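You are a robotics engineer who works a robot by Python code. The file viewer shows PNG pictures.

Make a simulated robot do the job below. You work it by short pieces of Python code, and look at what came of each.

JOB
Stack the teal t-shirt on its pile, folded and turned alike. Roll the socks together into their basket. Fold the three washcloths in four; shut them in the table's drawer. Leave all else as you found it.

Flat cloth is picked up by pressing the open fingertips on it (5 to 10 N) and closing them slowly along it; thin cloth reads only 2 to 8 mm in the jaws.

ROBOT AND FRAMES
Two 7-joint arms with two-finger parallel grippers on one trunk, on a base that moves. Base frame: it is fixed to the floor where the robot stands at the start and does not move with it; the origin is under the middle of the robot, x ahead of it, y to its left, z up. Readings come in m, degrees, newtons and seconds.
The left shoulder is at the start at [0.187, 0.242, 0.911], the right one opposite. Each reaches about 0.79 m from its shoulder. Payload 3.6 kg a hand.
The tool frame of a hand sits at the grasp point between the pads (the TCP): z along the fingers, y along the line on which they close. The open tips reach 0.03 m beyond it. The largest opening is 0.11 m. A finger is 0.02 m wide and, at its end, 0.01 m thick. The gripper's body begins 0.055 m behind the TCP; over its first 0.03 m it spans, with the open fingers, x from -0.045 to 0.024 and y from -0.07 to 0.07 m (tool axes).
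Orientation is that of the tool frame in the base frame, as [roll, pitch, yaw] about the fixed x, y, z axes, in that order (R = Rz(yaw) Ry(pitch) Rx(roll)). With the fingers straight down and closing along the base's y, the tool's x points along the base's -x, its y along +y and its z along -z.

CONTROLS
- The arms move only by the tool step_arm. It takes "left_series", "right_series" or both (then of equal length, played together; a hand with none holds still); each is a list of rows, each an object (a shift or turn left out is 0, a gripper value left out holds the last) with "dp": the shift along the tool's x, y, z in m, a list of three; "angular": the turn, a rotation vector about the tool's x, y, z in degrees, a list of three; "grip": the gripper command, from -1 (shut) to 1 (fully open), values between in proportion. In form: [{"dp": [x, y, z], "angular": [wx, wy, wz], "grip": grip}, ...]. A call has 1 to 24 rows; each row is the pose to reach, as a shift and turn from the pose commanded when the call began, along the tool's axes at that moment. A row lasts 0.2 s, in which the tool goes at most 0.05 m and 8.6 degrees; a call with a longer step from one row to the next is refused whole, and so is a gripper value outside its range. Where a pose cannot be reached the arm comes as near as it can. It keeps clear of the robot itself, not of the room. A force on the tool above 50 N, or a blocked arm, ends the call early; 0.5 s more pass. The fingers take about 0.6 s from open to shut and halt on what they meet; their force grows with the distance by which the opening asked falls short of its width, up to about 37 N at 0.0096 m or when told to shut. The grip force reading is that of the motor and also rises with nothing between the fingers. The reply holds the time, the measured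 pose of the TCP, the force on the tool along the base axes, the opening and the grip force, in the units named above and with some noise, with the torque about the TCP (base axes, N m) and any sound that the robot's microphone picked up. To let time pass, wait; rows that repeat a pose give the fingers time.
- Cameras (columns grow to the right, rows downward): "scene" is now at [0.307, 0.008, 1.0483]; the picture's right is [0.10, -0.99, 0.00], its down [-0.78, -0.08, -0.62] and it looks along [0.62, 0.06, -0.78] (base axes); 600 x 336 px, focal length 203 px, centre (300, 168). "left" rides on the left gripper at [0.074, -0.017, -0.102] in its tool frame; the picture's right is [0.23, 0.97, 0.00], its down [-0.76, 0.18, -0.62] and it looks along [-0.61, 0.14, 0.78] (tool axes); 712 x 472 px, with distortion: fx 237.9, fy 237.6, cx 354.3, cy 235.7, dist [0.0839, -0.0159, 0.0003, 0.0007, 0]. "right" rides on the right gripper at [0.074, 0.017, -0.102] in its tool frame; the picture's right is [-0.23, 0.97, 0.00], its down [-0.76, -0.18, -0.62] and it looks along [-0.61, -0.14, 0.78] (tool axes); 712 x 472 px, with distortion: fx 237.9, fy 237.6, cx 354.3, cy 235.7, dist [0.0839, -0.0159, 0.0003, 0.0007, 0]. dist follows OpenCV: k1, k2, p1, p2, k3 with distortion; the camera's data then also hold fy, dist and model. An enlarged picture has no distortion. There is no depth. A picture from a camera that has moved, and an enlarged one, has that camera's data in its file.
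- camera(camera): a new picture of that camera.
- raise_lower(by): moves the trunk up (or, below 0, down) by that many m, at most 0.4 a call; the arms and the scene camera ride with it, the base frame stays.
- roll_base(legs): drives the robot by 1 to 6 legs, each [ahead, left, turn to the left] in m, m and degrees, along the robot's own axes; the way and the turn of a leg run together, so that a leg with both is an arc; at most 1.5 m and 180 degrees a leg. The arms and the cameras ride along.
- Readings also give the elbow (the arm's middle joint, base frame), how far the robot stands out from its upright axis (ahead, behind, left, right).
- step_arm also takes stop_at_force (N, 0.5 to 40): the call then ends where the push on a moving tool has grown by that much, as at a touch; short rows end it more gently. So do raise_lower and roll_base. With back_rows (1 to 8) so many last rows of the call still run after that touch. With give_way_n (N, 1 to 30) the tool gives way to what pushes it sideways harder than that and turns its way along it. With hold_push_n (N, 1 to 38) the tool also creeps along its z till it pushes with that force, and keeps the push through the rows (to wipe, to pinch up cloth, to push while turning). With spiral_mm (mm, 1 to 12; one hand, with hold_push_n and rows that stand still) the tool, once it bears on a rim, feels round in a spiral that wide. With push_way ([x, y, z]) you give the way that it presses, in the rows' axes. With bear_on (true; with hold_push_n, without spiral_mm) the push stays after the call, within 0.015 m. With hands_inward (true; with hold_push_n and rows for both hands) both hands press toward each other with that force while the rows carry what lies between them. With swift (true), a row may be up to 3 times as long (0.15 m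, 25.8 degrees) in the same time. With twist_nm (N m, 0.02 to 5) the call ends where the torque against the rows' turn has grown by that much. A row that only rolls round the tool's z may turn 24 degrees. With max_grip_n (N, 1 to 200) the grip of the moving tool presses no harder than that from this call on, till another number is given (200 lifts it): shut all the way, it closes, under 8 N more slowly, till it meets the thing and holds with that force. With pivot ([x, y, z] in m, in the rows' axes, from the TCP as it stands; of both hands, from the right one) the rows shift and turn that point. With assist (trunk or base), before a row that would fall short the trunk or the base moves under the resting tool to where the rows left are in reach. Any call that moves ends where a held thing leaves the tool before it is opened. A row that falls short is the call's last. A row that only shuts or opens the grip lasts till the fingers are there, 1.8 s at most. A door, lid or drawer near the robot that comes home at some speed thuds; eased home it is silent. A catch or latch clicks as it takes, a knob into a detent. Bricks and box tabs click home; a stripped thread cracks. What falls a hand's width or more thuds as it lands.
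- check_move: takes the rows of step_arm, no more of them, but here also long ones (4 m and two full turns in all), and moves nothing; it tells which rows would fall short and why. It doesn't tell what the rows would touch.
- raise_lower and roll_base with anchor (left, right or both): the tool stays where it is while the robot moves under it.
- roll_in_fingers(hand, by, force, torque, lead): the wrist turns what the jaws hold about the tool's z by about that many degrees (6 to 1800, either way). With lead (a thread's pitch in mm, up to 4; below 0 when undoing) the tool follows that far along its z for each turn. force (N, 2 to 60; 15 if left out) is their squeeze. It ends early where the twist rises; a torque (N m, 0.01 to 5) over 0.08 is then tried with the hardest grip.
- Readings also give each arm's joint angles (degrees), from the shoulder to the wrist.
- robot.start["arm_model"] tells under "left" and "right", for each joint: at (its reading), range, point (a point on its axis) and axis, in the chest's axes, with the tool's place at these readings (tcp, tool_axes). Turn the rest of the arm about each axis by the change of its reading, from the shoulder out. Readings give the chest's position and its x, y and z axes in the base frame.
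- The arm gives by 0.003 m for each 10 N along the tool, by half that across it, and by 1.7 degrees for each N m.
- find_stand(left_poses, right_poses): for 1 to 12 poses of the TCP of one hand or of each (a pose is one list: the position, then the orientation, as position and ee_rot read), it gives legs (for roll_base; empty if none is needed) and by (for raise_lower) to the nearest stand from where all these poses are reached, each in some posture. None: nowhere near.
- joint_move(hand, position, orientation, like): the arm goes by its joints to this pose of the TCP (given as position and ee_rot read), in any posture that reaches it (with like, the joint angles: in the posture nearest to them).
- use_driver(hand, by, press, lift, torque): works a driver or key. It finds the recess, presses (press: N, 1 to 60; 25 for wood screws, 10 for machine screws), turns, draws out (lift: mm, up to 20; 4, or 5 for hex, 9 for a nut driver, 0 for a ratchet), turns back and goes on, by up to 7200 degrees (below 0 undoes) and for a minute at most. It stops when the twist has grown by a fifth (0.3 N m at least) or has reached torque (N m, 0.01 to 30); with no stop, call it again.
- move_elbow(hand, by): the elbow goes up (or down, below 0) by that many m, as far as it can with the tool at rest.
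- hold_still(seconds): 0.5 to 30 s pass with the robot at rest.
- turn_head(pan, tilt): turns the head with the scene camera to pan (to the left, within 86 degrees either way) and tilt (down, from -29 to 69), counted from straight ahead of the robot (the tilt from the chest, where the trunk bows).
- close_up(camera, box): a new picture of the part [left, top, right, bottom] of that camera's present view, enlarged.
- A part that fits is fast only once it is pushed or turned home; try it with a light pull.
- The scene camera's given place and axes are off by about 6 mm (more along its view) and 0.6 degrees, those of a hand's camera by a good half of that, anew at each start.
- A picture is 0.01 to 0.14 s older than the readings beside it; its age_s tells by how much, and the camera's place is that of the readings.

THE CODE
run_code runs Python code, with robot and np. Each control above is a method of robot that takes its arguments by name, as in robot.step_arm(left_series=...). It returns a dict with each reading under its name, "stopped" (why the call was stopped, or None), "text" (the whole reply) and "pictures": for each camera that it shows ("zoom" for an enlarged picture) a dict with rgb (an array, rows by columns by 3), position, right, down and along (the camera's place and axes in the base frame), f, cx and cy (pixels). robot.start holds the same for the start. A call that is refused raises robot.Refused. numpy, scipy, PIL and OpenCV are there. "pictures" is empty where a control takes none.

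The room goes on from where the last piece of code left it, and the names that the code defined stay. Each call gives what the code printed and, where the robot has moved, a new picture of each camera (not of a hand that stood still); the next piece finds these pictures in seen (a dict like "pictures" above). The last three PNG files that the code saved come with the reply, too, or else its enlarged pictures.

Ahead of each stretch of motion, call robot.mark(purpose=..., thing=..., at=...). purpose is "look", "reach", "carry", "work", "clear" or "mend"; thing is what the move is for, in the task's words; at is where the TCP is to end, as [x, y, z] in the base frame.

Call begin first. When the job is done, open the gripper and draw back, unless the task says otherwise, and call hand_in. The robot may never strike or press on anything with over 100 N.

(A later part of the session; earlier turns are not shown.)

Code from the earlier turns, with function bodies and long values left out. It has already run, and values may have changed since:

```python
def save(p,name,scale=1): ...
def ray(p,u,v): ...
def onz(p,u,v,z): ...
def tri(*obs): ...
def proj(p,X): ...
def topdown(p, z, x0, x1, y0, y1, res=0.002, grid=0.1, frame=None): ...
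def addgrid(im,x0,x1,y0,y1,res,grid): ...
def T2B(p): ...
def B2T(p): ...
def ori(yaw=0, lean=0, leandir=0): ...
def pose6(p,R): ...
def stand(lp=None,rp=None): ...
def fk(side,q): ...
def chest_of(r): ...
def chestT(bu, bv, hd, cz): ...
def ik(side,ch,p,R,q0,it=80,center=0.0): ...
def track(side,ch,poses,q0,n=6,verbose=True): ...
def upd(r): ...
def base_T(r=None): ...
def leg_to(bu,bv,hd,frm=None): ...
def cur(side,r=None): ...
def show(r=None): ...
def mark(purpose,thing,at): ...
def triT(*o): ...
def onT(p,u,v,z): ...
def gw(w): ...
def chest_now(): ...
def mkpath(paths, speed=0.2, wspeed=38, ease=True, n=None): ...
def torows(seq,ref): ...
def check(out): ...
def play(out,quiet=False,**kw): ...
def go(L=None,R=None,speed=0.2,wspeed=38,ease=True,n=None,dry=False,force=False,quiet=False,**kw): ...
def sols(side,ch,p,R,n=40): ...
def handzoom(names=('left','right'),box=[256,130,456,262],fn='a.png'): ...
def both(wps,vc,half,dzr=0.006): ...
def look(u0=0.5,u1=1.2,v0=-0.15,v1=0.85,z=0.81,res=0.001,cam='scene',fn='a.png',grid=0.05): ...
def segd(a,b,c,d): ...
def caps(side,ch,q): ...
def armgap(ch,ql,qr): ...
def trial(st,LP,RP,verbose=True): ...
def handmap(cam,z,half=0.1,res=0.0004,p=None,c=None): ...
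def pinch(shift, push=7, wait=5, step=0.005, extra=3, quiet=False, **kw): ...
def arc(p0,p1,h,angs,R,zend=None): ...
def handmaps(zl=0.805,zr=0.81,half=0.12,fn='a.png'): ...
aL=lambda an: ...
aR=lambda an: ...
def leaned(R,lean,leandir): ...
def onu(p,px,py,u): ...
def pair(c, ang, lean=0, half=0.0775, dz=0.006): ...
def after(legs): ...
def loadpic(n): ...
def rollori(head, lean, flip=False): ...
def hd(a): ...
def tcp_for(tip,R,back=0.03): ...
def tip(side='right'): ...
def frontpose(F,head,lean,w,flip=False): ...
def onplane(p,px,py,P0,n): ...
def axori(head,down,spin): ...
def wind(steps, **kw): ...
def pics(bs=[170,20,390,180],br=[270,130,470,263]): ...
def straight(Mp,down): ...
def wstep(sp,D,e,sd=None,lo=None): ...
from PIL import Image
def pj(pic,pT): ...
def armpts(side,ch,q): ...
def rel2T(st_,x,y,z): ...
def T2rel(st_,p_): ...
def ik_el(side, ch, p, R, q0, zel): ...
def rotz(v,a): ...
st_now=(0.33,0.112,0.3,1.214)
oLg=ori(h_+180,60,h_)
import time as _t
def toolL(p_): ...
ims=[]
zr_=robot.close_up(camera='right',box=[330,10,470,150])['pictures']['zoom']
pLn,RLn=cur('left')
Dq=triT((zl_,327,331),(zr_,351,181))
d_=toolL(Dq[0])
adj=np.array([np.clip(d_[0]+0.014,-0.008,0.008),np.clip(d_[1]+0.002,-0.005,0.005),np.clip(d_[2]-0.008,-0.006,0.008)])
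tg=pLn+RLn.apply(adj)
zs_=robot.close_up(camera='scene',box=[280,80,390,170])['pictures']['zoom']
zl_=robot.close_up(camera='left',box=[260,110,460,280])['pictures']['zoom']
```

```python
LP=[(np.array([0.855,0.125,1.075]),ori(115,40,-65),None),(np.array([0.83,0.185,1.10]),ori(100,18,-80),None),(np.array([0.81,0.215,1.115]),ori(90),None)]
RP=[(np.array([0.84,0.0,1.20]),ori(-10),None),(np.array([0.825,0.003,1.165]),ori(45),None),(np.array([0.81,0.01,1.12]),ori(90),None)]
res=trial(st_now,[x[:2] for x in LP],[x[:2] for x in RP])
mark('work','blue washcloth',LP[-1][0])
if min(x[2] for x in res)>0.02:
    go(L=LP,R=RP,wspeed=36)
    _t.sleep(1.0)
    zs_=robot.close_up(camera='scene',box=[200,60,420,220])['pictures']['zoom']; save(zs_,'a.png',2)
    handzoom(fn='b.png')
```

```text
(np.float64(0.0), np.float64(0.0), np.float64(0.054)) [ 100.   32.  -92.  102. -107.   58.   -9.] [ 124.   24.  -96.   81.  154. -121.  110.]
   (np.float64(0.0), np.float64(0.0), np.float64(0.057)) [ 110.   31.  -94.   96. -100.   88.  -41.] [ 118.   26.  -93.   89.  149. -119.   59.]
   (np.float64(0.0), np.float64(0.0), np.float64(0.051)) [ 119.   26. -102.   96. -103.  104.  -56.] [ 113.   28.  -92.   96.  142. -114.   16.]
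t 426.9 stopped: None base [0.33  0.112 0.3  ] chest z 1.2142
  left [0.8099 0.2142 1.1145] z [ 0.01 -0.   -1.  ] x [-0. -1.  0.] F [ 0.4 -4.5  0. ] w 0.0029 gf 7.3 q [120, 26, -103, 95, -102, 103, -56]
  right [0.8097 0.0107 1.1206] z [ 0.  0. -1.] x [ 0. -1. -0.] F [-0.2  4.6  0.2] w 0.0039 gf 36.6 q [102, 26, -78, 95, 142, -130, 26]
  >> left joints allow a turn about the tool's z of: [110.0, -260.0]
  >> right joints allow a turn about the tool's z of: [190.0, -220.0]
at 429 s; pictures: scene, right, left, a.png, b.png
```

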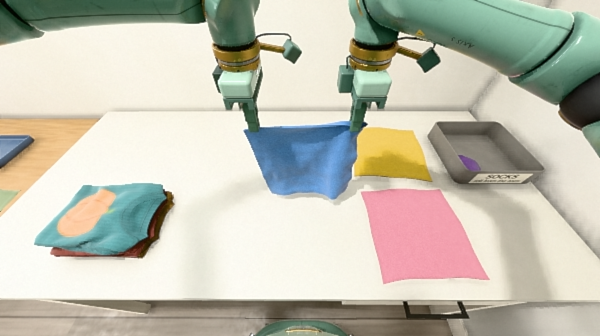

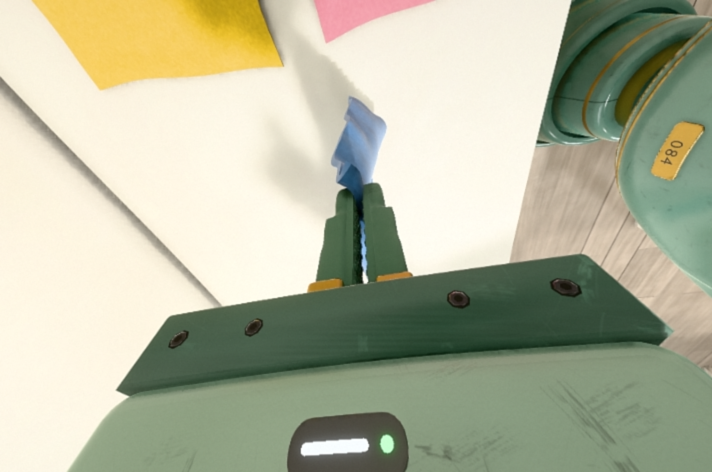

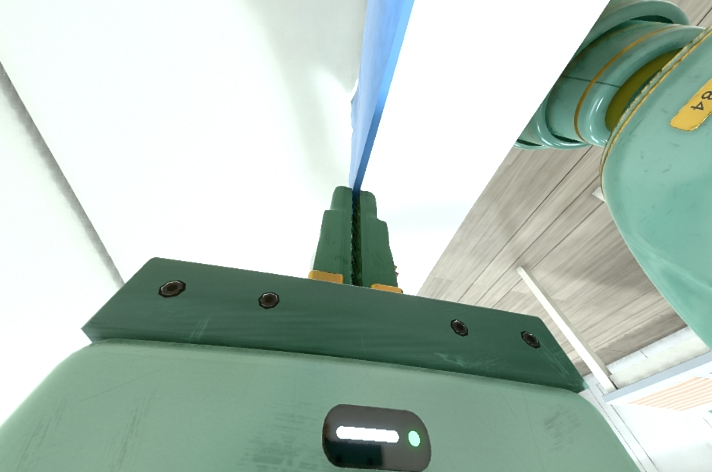

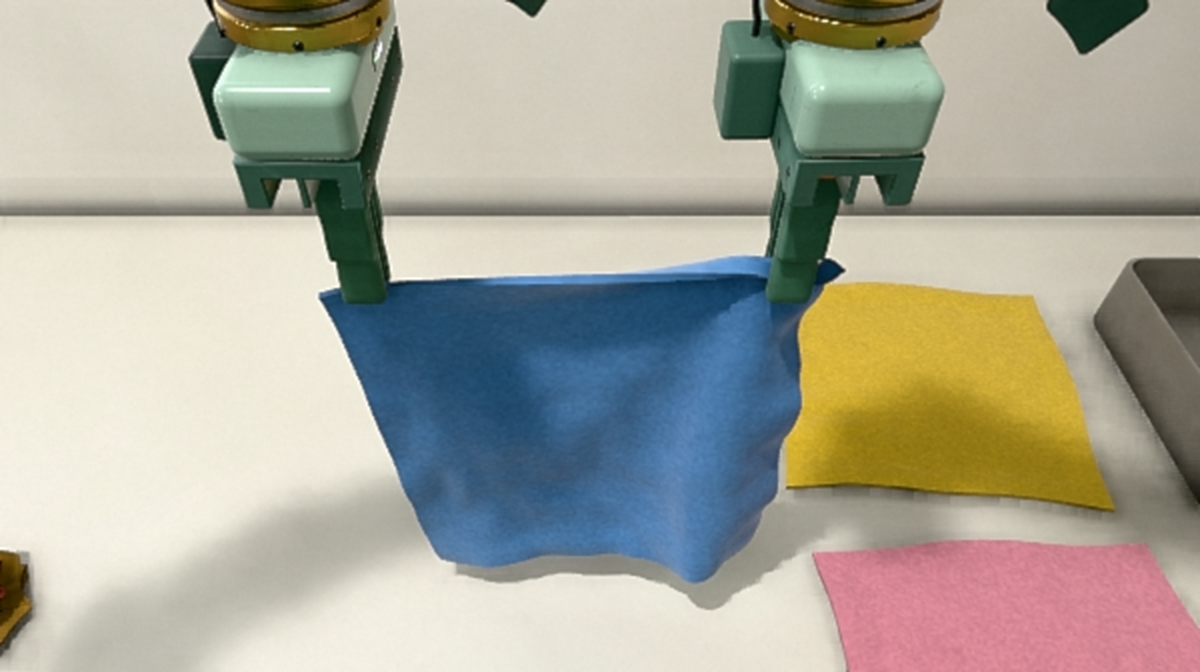

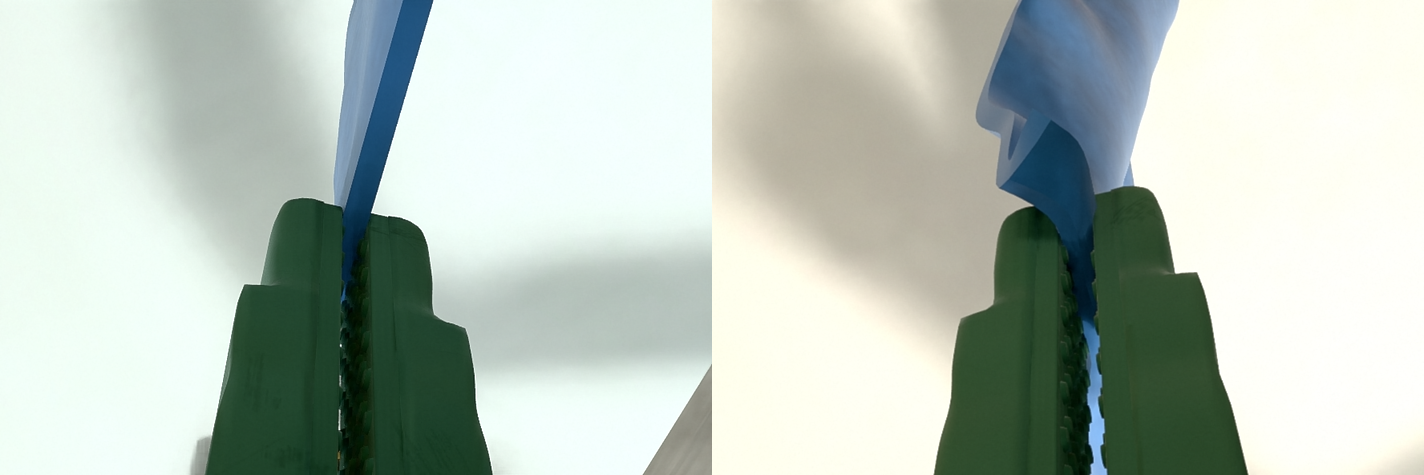

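```python
def two(u_,z_,vl,vr,dzr=0.0,o=None,w=None,dur=0.0):
    o=ori(90) if o is None else o
    return (np.array([u_,vl,z_]),o,w),(np.array([u_+dur,vr,z_+dzr]),o,w)
def go2(W_,**kw):
    return go(L=[x[0] for x in W_],R=[x[1] for x in W_],**kw)
vl,vr=0.212,0.016
W_=[two(0.885,1.10,vl,vr,-0.006),two(0.88,1.06,vl,vr,-0.008),two(0.80,1.005,vl,vr,-0.008),two(0.675,0.965,vl,vr,-0.008)]
mark('work','blue washcloth',W_[-1][0][0])
go2(W_,speed=0.14)
zs_=robot.close_up(camera='scene',box=[200,110,420,280])['pictures']['zoom']; save(zs_,'b.png',2)
look(0.55,1.0,-0.15,0.35,z=0.81,res=0.0006,fn='a.png')
```

```text
t 432.4 stopped: None base [0.33  0.112 0.3  ] chest z 1.2142
  left [0.6749 0.2123 0.9649] z [ 0. -0. -1.] x [ 0. -1.  0.] F [ 0.5 -0.9 -0.2] w 0.0029 gf 7.1 q [104, 31, -109, 127, -121, 88, -20]
  right [0.6756 0.0146 0.957 ] z [-0.   -0.01 -1.  ] x [-0.01 -1.    0.01] F [0.1 0.6 0.4] w 0.0039 gf 36.9 q [78, 33, -84, 126, 115, -119, 43]
  >> left joints allow a turn about the tool's z of: [160.0, -220.0]
  >> right joints allow a turn about the tool's z of: [140.0, -240.0]
at 433 s; pictures: scene, right, left, b.png, a.png
```

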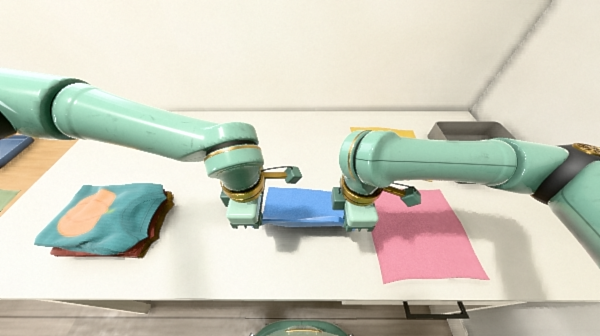

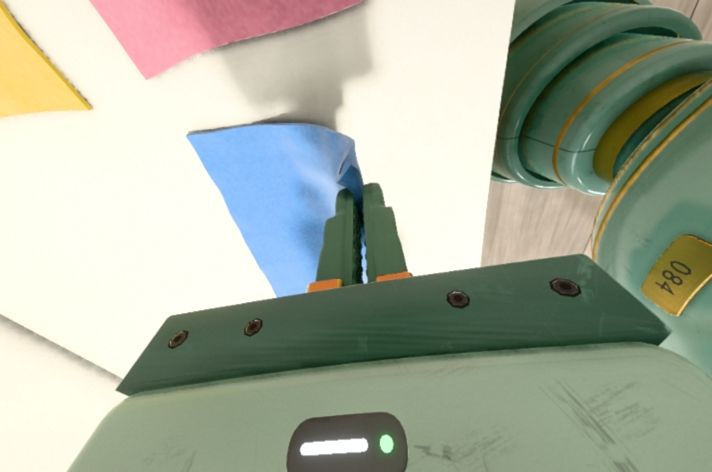

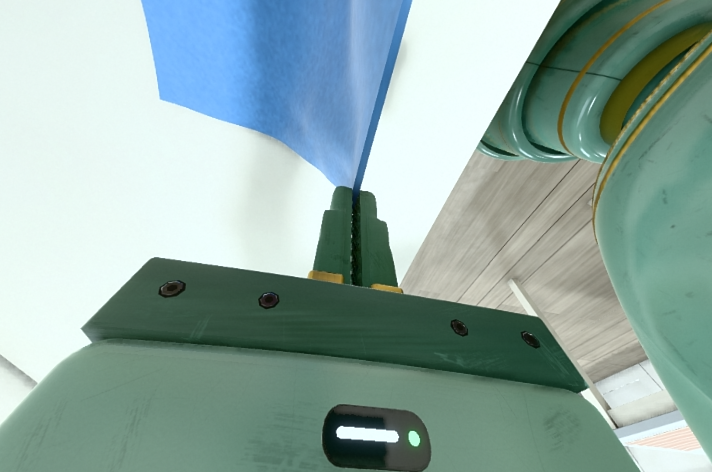

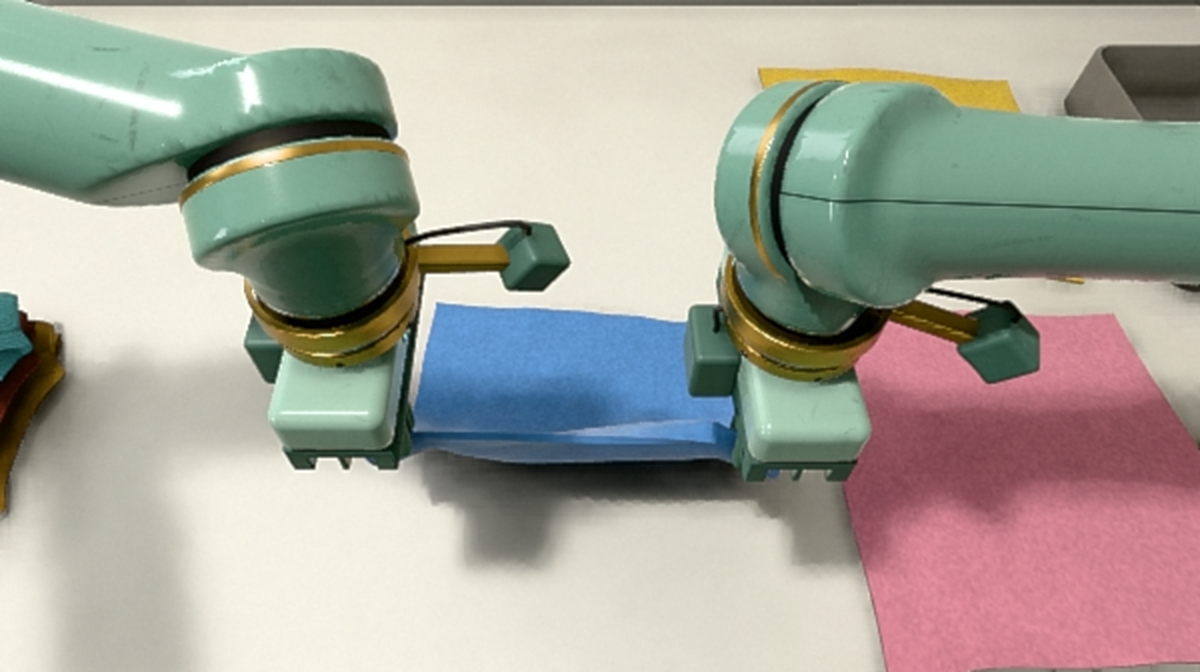

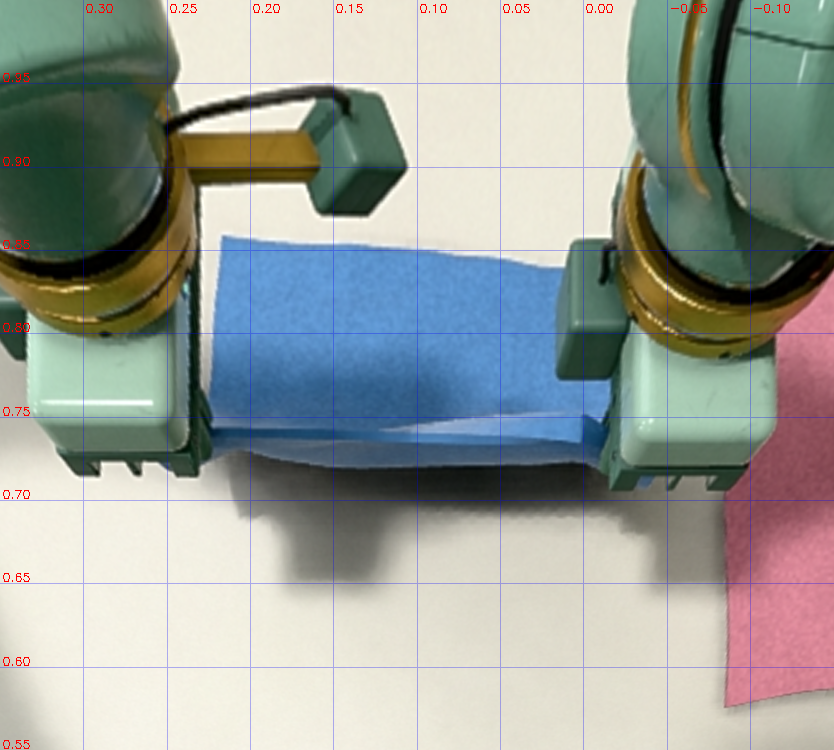

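```python
pl_=robot.camera(camera='left')['pictures']['left']; pr_=robot.camera(camera='right')['pictures']['right']
cL=onT(pl_,160,99,0.805); cR=onT(pr_,187,135,0.810); print(cL,cR,np.linalg.norm(cL-cR))
print('left side pts',onT(pl_,220,119,0.805),'right side',onT(pr_,250,124,0.81))
```

```text
[0.856  0.2245 0.805 ] [ 0.8326 -0.0265  0.81  ] 0.2521379780992939
left side pts [0.8062 0.2283 0.805 ] right side [ 0.769  -0.0232  0.81  ]
at 433 s; pictures: none, as the robot has not moved
```

```python
def tp(u_,v_,z_,o,w=None): return (tcp_for(np.array([u_,v_,z_]),o),o,w)
oE=ori(84,22,174)
LP=[tp(0.735,0.209,0.930,ori(88,5,178)),tp(0.785,0.207,0.900,ori(86,14,176)),tp(0.825,0.205,0.856,oE),tp(0.842,0.204,0.817,oE)]
RP=[tp(0.722,0.012,0.922,ori(88,5,178)),tp(0.762,0.010,0.895,ori(86,14,176)),tp(0.795,0.009,0.857,oE),tp(0.808,0.009,0.823,oE)]
mark('work','blue washcloth',LP[-1][0])
go(L=LP,R=RP,speed=0.12)
zs_=robot.close_up(camera='scene',box=[220,130,400,260])['pictures']['zoom']; save(zs_,'b.png',2)
handzoom(box=[200,70,500,270],fn='a.png')
```

```text
t 435.4 stopped: None base [0.33  0.112 0.3  ] chest z 1.2137
  left [0.8525 0.2032 0.8447] z [-0.38  0.04 -0.93] x [-0.1  -0.99 -0.01] F [-0.3 -1.4  0.3] w 0.0029 gf 7.2 q [86, 1, -116, 39, -96, 101, -93]
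  right [0.8188 0.0086 0.8513] z [-0.37  0.04 -0.93] x [-0.1  -0.99  0.  ] F [0.3 1.2 1. ] w 0.0039 gf 37.1 q [70, 15, -76, 62, 121, -120, 2]
  >> left joints allow a turn about the tool's z of: [80.0, -260.0]
  >> right joints allow a turn about the tool's z of: [200.0, -190.0]
at 435 s; pictures: scene, right, left, b.png, a.png
```

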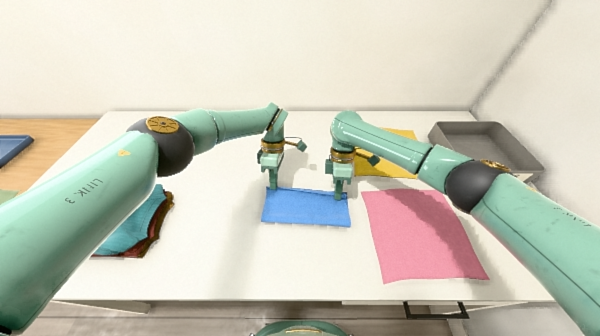

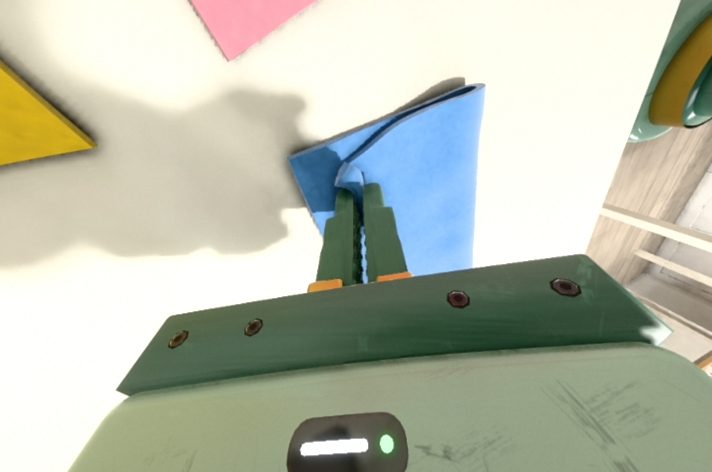

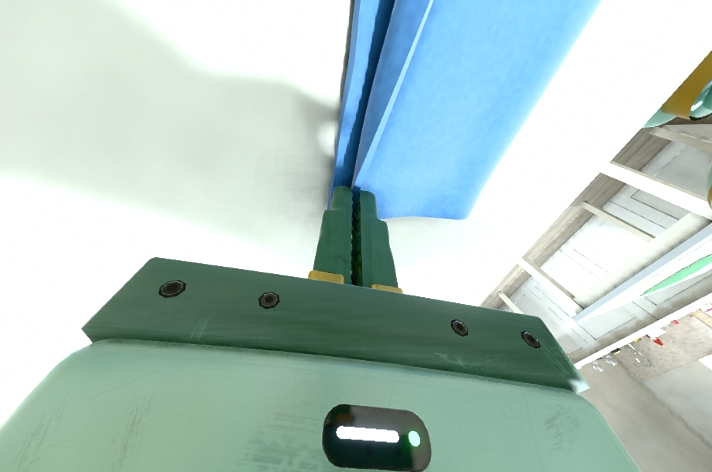

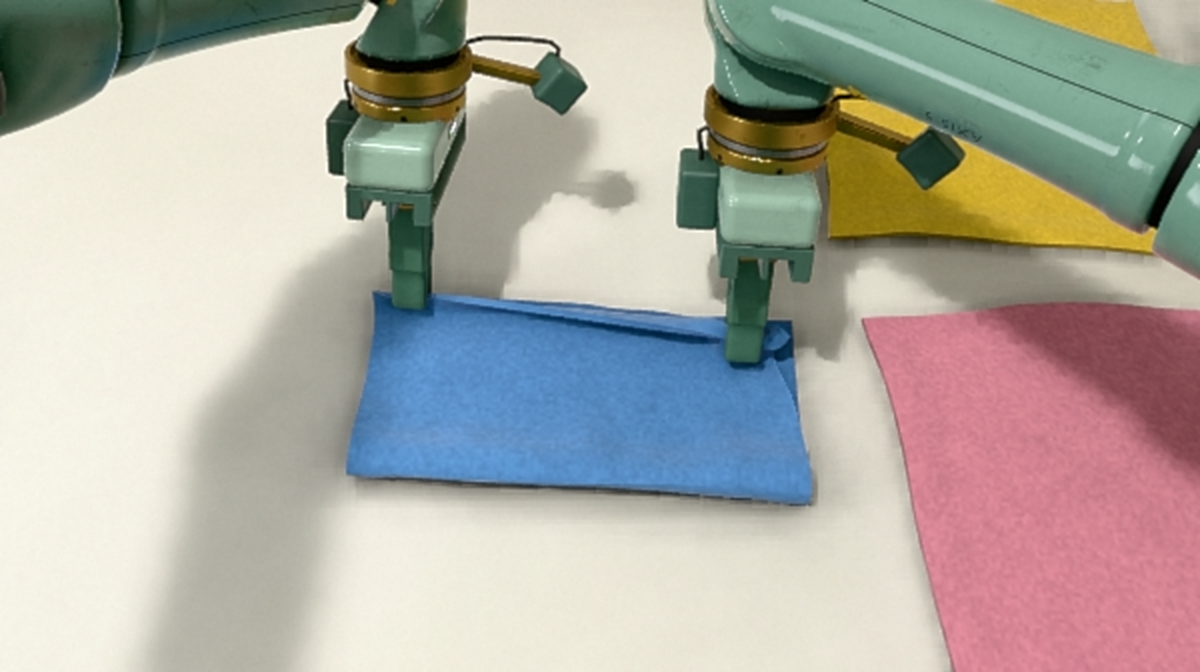

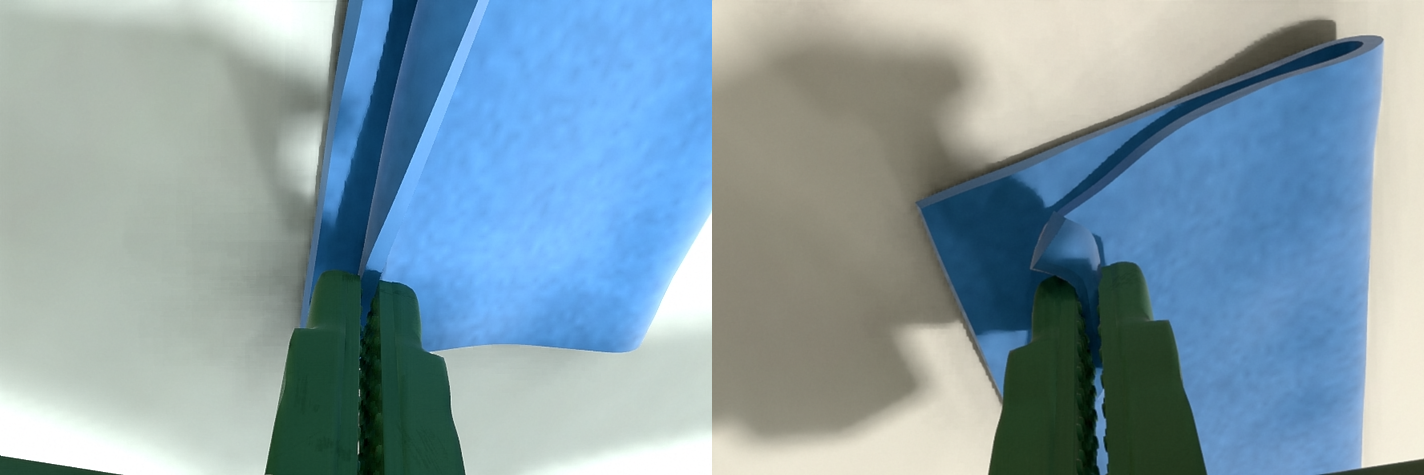

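```python
pL,RL=cur('left'); pR,RR=cur('right')
fw=hd(-6)
mark('clear','blue washcloth',pL+np.array([0.01,0,0.06]))
LP=[(pL+fw*0.013+np.array([0,0,0.003]),oE,0.03),(pL+fw*0.020+np.array([0,0,0.02]),ori(84,16,174),0.03),(pL+fw*0.012+np.array([0,0.01,0.06]),ori(88,8,174),0.03)]
RP=[(pR+fw*0.017+np.array([0,0,0.003]),oE,0.04),(pR+fw*0.032+np.array([0,0,0.012]),ori(84,16,174),0.04),(pR+fw*0.03+np.array([0,-0.005,0.055]),ori(80,8,174),0.04)]
go(L=LP,R=RP,n=10)
zs_=robot.close_up(camera='scene',box=[220,130,400,260])['pictures']['zoom']; save(zs_,'b.png',2)
look(0.62,0.95,-0.12,0.3,z=0.815,res=0.0005,fn='a.png')
```

```text
t 437.7 stopped: None base [0.33  0.112 0.3  ] chest z 1.2137
  left [0.8647 0.2123 0.9046] z [-0.14  0.02 -0.99] x [-0.04 -1.   -0.01] F [ 0.1 -0.  -0.2] w 0.0299 gf 0.1 q [96, 14, -113, 68, -102, 88, -67]
  right [8.482e-01 4.000e-04 9.060e-01] z [-0.14  0.02 -0.99] x [-0.18 -0.98  0.01] F [-0.1 -0.2  0.2] w 0.0399 gf 0.0 q [75, 21, -76, 75, 114, -116, 11]
  >> left joints allow a turn about the tool's z of: [100.0, -260.0]
  >> right joints allow a turn about the tool's z of: [170.0, -200.0]
at 438 s; pictures: scene, right, left, b.png, a.png
```

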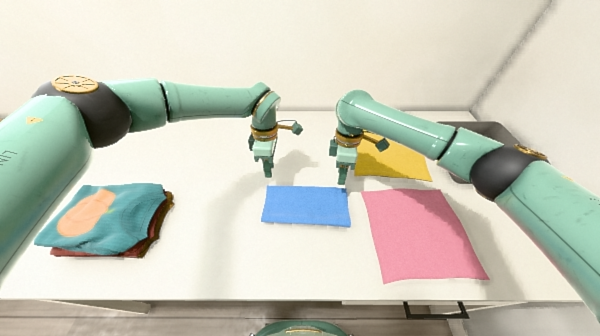

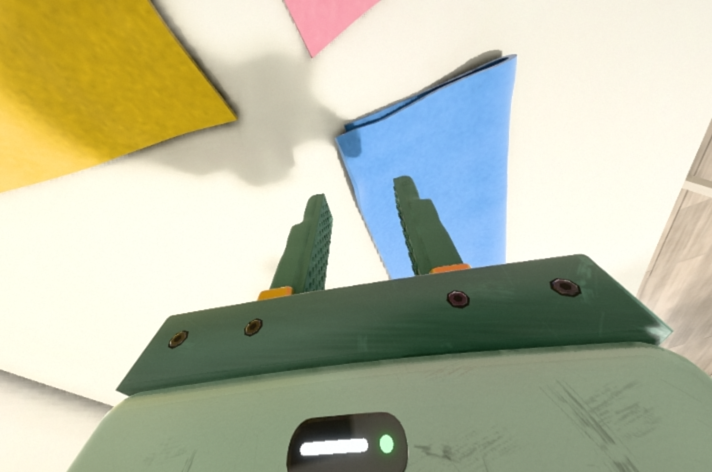

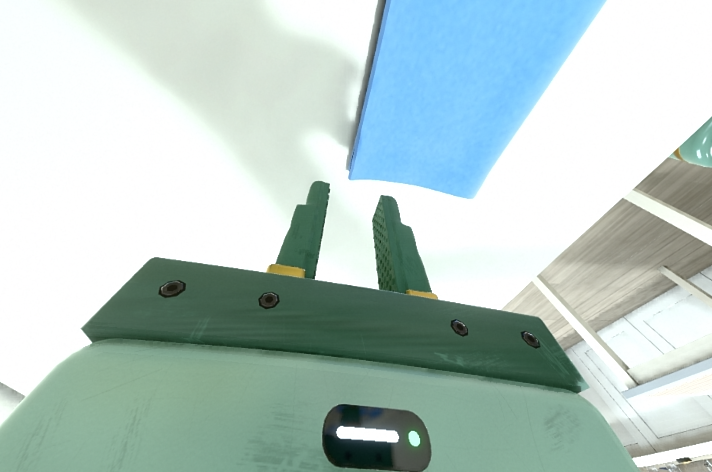

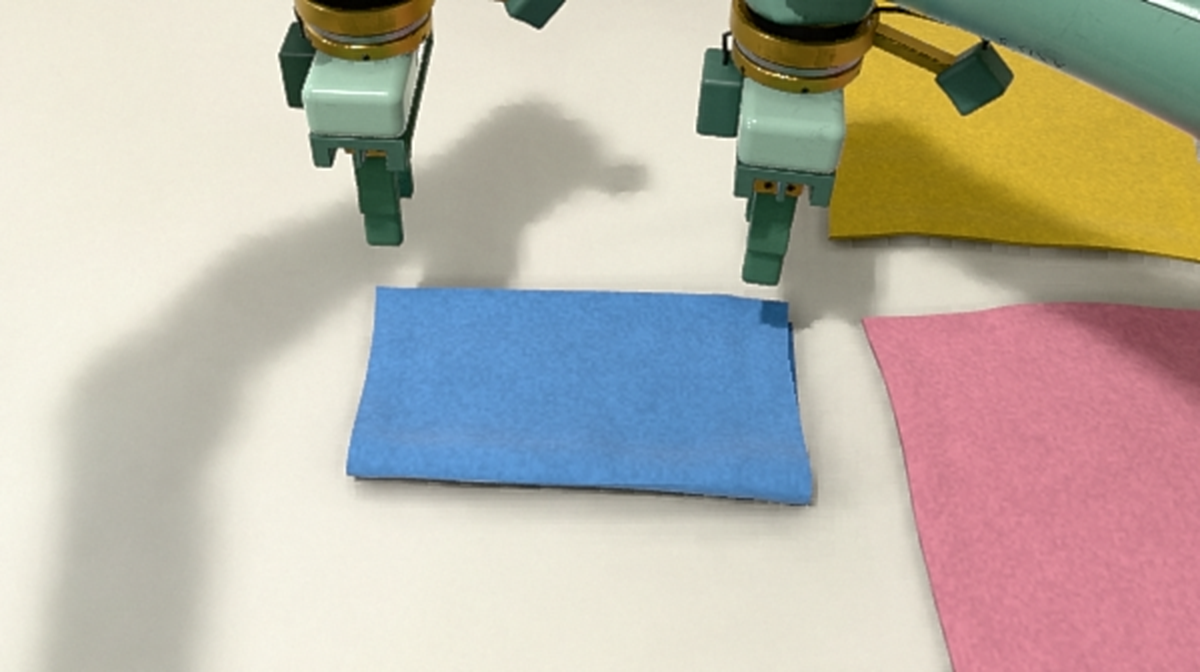

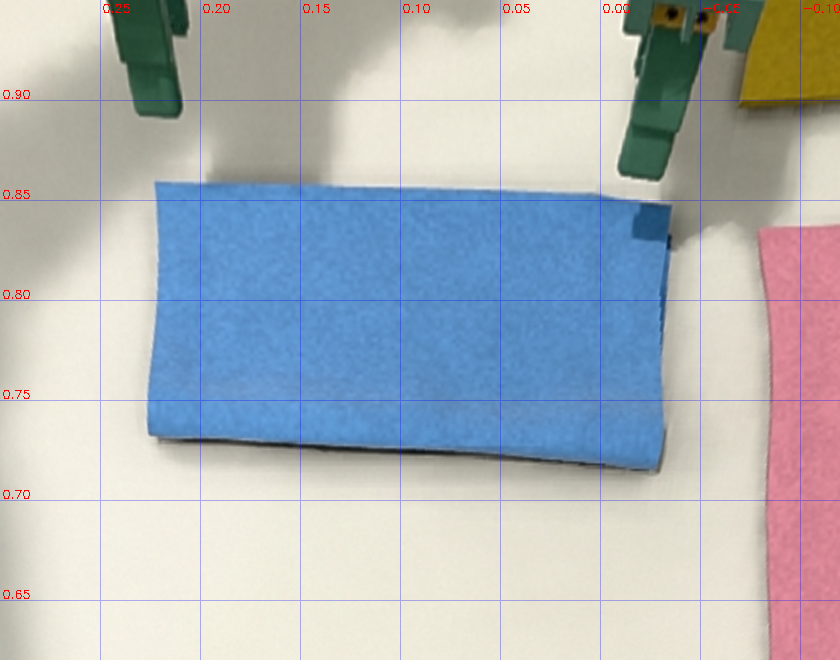

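```python
def tr2(st_,LP,RP):
    ch_=chestT(*st_); ql=np.array([105,25,-100,95,-105,95,-40.]); qr=np.array([85,28,-82,95,120,-118,20.])
    for (pl,ol),(pr,orr) in zip(LP,RP):
        ql,el=track('left',ch_,[(np.array(pl),ol)],ql,verbose=False); qr,er=track('right',ch_,[(np.array(pr),orr)],qr,verbose=False)
        print('  ',round(el,3),ql.round(),round(er,3),qr.round(),'Relb v',armpts('right',ch_,qr)[3][1].round(2),'gap',round(armgap(ch_,ql,qr),3))
o9=ori(90)
LP=[((0.78,-0.01,0.84),ori(176,9,86)),((0.79,0.195,0.85),ori(176,15,-94)),((0.825,-0.105,0.84),o9),((0.72,0.055,1.11),o9),((0.87,0.055,0.97),o9),((0.715,0.055,0.85),o9),((0.755,-0.16,0.84),ori(180,9,90)),((0.905,-0.095,0.84),o9),((0.68,-0.10,0.965),o9),((0.84,-0.10,0.85),o9),((0.79,-0.33,0.84),ori(180,9,90))]
RP=[((0.83,-0.32,0.9),o9),((0.83,-0.32,0.9),o9),((0.83,-0.32,0.84),o9),((0.72,-0.16,1.11),o9),((0.87,-0.16,0.97),o9),((0.715,-0.16,0.85),o9),((0.80,-0.40,0.95),o9),((0.885,-0.31,0.84),o9),((0.66,-0.315,0.965),o9),((0.82,-0.315,0.85),o9),((0.6,-0.45,1.0),o9)]
for st_ in [(0.37,-0.01,-12,1.21),(0.36,0.0,-18,1.21)]:
    print(st_); tr2(st_,LP,RP)
```

```text
(0.37, -0.01, -12, 1.21)
   0.0 [  91.   18. -116.  102. -128.   88.   71.] 0.0 [  78.   39.  -83.   91.  107. -102.  -18.] Relb v -0.48 gap 0.18
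   0.0 [  70.   72.  -94.  120. -122.   66.   38.] 0.0 [  78.   39.  -82.   91.  107. -103.  -18.] Relb v -0.48 gap 0.364
   0.0 [  88.    7. -111.   81. -119.   79.  -24.] 0.0 [ 69.  36. -79.  86.  97. -98. -23.] Relb v -0.47 gap 0.061
   0.0 [ 122.   41.  -95.  133. -102.  104.  -20.] 0.0 [ 118.   28.  -93.  118.  142. -106.   21.] Relb v -0.44 gap 0.061
   0.0 [ 103.   38. -106.  104. -116.   92.  -40.] 0.0 [  91.   15.  -89.   81.  118. -107.   -2.] Relb v -0.38 gap 0.061
   0.0 [  88.   36. -115.  127. -141.   84.   -5.] 0.0 [  73.   27.  -95.  113.   95. -102.   17.] Relb v -0.43 gap 0.061
   0.0 [  87.   -9. -112.   74. -121.   92.   70.] 0.0 [  84.   53.  -83.   97.  114. -106.  -24.] Relb v -0.53 gap 0.115
   0.0 [  87.    5. -108.   61. -114.   81.  -43.] 0.0 [ 71.  26. -77.  68.  98. -98. -31.] Relb v -0.42 gap 0.065
   0.0 [ 105.    6. -106.  116. -115.   87.    5.] 0.0 [  85.   62.  -88.  135.  113. -106.    5.] Relb v -0.55 gap 0.065
   0.0 [  90.    8. -110.   80. -117.   80.  -27.] 0.0 [ 71.  38. -82.  90.  99. -98. -20.] Relb v -0.48 gap 0.065
   0.109 [  71.  -18.  -85.   48. -150.  101.   57.] 0.0 [  75.   93.  -72.  135.  120. -104.  -27.] Relb v -0.57 gap 0.167
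(0.36, 0.0, -18, 1.21)
   0.0 [  90.   24. -115.  105. -129.   88.   73.] 0.0 [  79.   28.  -82.   80.  106. -104.  -24.] Relb v -0.45 gap 0.18
   0.0 [  65.   79.  -90.  122. -122.   63.   41.] 0.0 [  79.   28.  -81.   80.  106. -105.  -24.] Relb v -0.45 gap 0.364
   0.0 [  88.   14. -110.   84. -120.   79.  -21.] 0.0 [  70.   25.  -78.   74.   97. -100.  -30.] Relb v -0.44 gap 0.061
   0.0 [ 122.   47.  -94.  135. -103.  106.  -19.] 0.0 [ 116.   21.  -92.  110.  141. -107.   15.] Relb v -0.42 gap 0.061
   0.0 [ 103.   45. -105.  108. -118.   93.  -38.] 0.0 [  90.    5.  -86.   69.  116. -110.   -9.] Relb v -0.35 gap 0.061
   0.0 [  86.   42. -114.  129. -143.   85.   -4.] 0.0 [  74.   21.  -94.  105.   96. -102.   10.] Relb v -0.42 gap 0.061
   0.0 [  88.   -3. -112.   77. -121.   91.   74.] 0.0 [  85.   41.  -82.   87.  114. -107.  -29.] Relb v -0.5 gap 0.115
   0.0 [  88.   12. -108.   66. -114.   80.  -39.] 0.0 [ 73.  13. -74.  52.  95. -99. -40.] Relb v -0.38 gap 0.065
   0.0 [ 105.   12. -107.  118. -116.   87.    8.] 0.0 [  88.   54.  -90.  127.  114. -106.   -0.] Relb v -0.54 gap 0.065
   0.0 [  90.   15. -110.   83. -118.   79.  -23.] 0.0 [ 73.  28. -82.  79.  99. -99. -27.] Relb v -0.45 gap 0.065
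   0.07 [  77.  -21.  -92.   40. -138.   95.   55.] 0.0 [  85.   80.  -80.  128.  122. -109.  -26.] Relb v -0.56 gap 0.129
at 438 s; pictures: none, as the robot has not moved
```

```python
st_=(0.368,-0.005,-13)
mark('reach','blue washcloth',rel2T(st_,*T2rel(base_T(),cur('left')[0])))
r=robot.roll_base(legs=[leg_to(*st_)]); upd(r); show()
oP=ori(177,9,87)
hvL=np.array([0.785,-0.018,0.885]); hvR=np.array([0.83,-0.32,0.90])
mark('reach','blue washcloth',hvL)
go(L=[(hvL,oP,0.04)],R=[(hvR,ori(90,4,180),0.04)],wspeed=42)
im=handmap('left',0.809,half=0.1,res=0.0003)
(Image.fromarray(im) if isinstance(im,np.ndarray) else im).save('a.png')
```

```text
t 439.7 stopped: None base [ 3.67e-01 -5.00e-03 -1.35e+01] chest z 1.2136
  left [ 0.9105 -0.0293  0.9047] z [-0.13  0.04 -0.99] x [-0.27 -0.96 -0.01] F [ 0.6 -0.1 -0.2] w 0.0299 gf 0.0 q [96, 14, -113, 68, -102, 88, -67]
  right [ 0.8454 -0.2318  0.9061] z [-0.14  0.05 -0.99] x [-0.4  -0.92  0.01] F [-0.2 -0.1  0.5] w 0.0399 gf 0.1 q [75, 21, -76, 75, 114, -116, 11]
t 442.8 stopped: None base [ 3.67e-01 -5.00e-03 -1.35e+01] chest z 1.2136
  left [ 0.785  -0.0182  0.8849] z [ 0.01  0.16 -0.99] x [ 1.   -0.05  0.  ] F [0.3 0.1 0.3] w 0.0389 gf 0.0 q [91, 19, -108, 102, -129, 96, 66]
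  right [ 0.8301 -0.3202  0.8996] z [-0.07  0.   -1.  ] x [ 0. -1.  0.] F [-0.2 -0.   0.5] w 0.0399 gf 0.1 q [70, 32, -70, 82, 108, -116, -19]
  >> left joints allow a turn about the tool's z of: [250.0, -130.0]
  >> right joints allow a turn about the tool's z of: [200.0, -160.0]
at 443 s; pictures: scene, right, left, a.png
```

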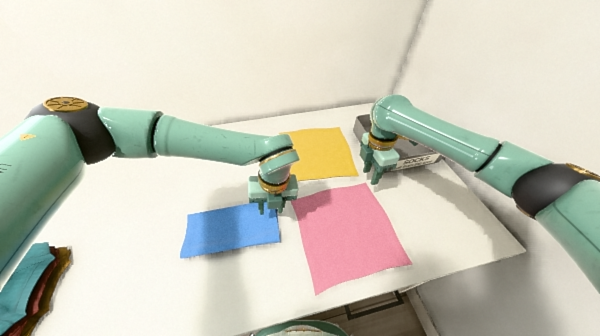

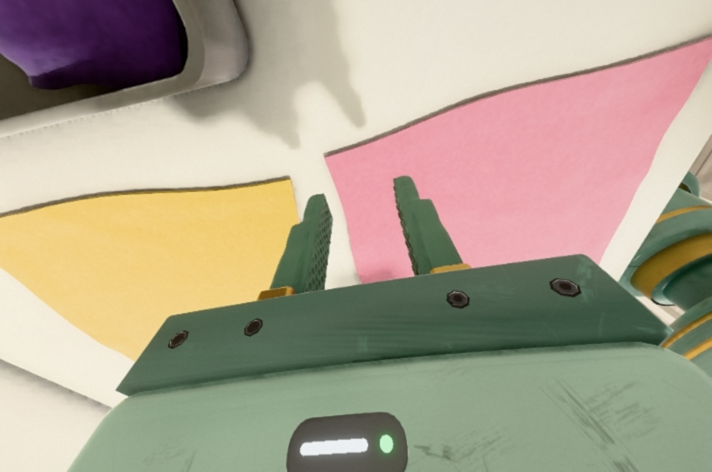

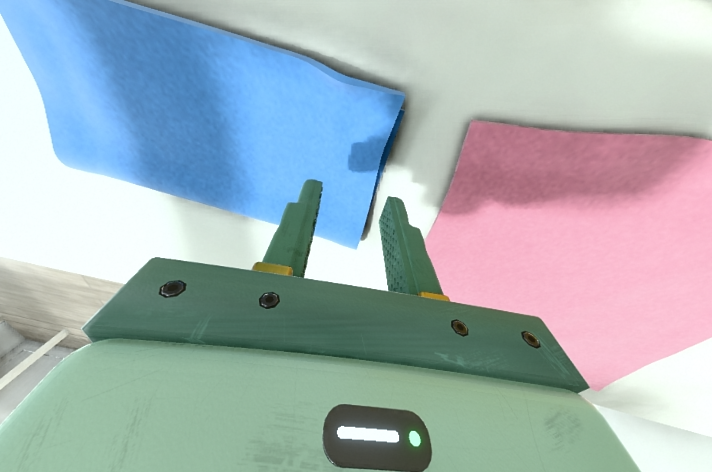

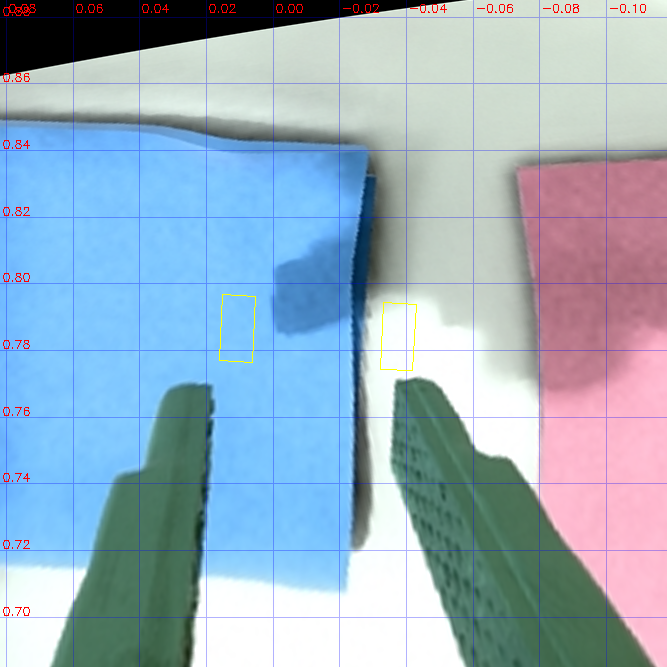

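```python
pP=np.array([0.781,-0.0165,0.845])
mark('reach','blue washcloth',pP)
go(L=[(pP,oP,0.04)],speed=0.1,quiet=True)
pinch({'left':hd(87)*0.0155},push=6)
handzoom(names=('left',),box=[230,70,480,262],fn='a.png')
zs_=robot.close_up(camera='scene',box=[170,180,320,275])['pictures']['zoom']; save(zs_,'b.png',2)
```

```text
t 447.2 stopped: None base [ 3.67e-01 -5.00e-03 -1.35e+01] chest z 1.2136
  left [ 7.811e-01 -1.000e-04  8.356e-01] z [ 0.01  0.15 -0.99] x [ 1.   -0.06  0.  ] F [-0.5 -1.6  6.6] w 0.0082 gf 33.6 q [85, 21, -111, 101, -133, 91, 68]
  right [ 0.8297 -0.3202  0.8997] z [-0.07 -0.   -1.  ] x [-0. -1.  0.] F [-0.3 -0.1  0.3] w 0.0399 gf 0.1 q [70, 32, -70, 82, 108, -116, -19]
  >> left joints allow a turn about the tool's z of: [250.0, -120.0]
at 447 s; pictures: scene, left, a.png, b.png
```

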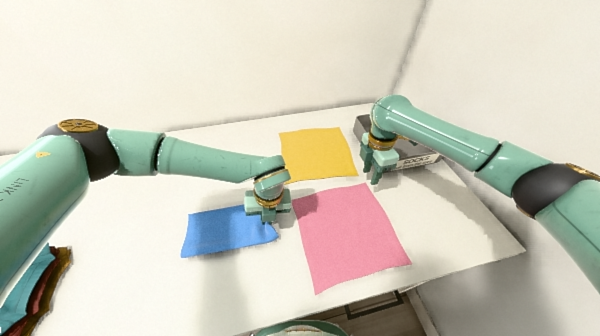

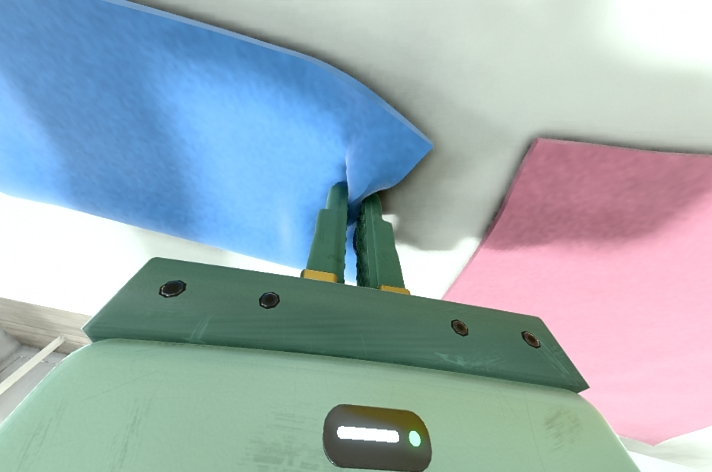

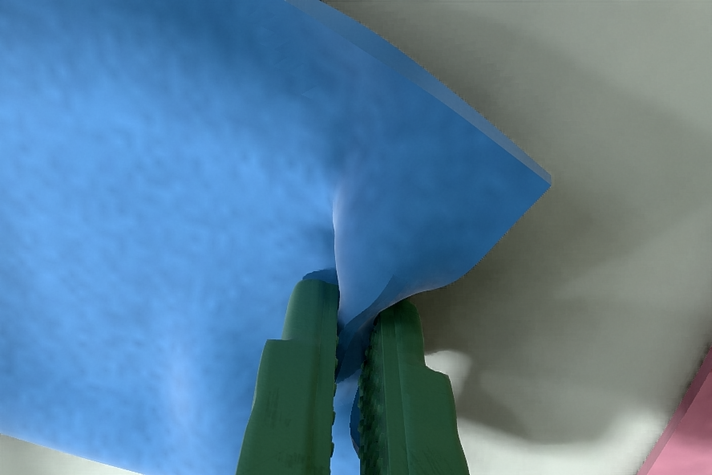

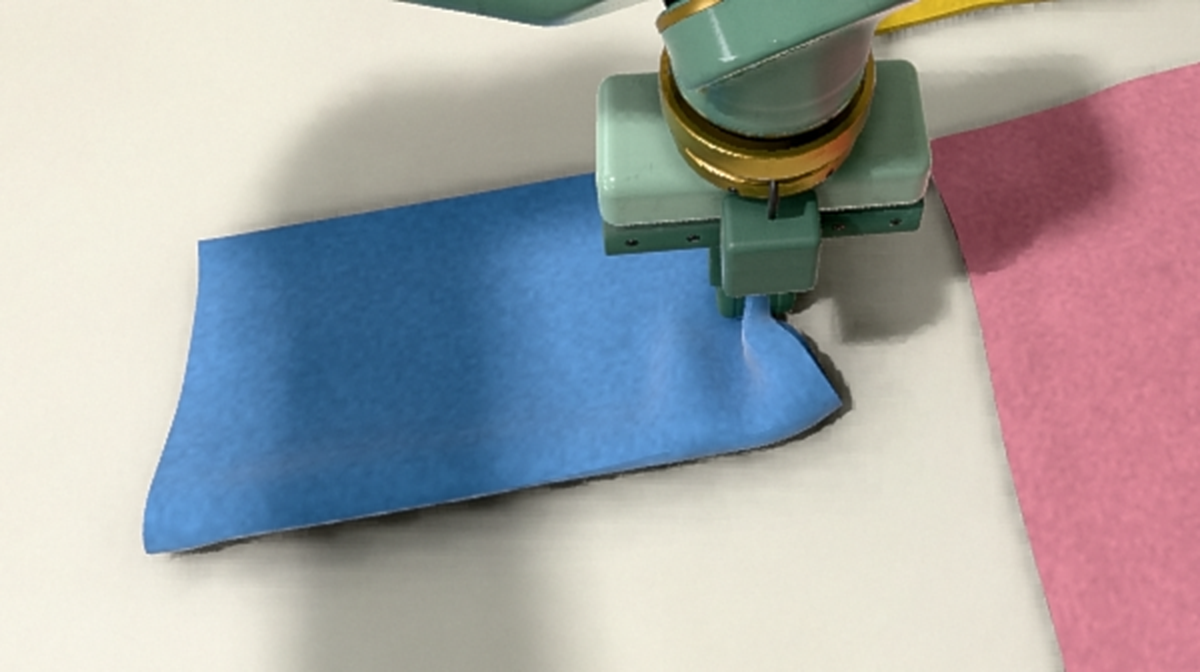

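```python
LP=[tp(0.782,0.018,0.845,ori(177,9,87)),tp(0.784,0.05,0.885,ori(177,5,87)),tp(0.787,0.10,0.898,ori(177,0,87)),tp(0.790,0.15,0.882,ori(177,10,-93))]
mark('work','blue washcloth',[0.793,0.20,0.853])
go(L=LP,speed=0.12)
handzoom(names=('left',),box=[150,50,520,297],fn='a.png')
zs_=robot.close_up(camera='scene',box=[150,170,320,285])['pictures']['zoom']; save(zs_,'b.png',2)
```

```text
t 449.6 stopped: None base [ 3.67e-01 -5.00e-03 -1.35e+01] chest z 1.2135
  left [0.7898 0.1568 0.9089] z [-0.01 -0.18 -0.98] x [ 1.   -0.04 -0.  ] F [ 0.1 -0.1  0. ] w 0.0073 gf 31.1 q [90, 66, -105, 125, -124, 76, 51]
  right [ 0.83   -0.3201  0.8997] z [-0.07 -0.   -1.  ] x [-0. -1.  0.] F [-0.3 -0.1  0.4] w 0.0399 gf 0.0 q [70, 32, -70, 82, 108, -116, -19]
  >> left joints allow a turn about the tool's z of: [230.0, -130.0]
at 450 s; pictures: scene, left, a.png, b.png
```

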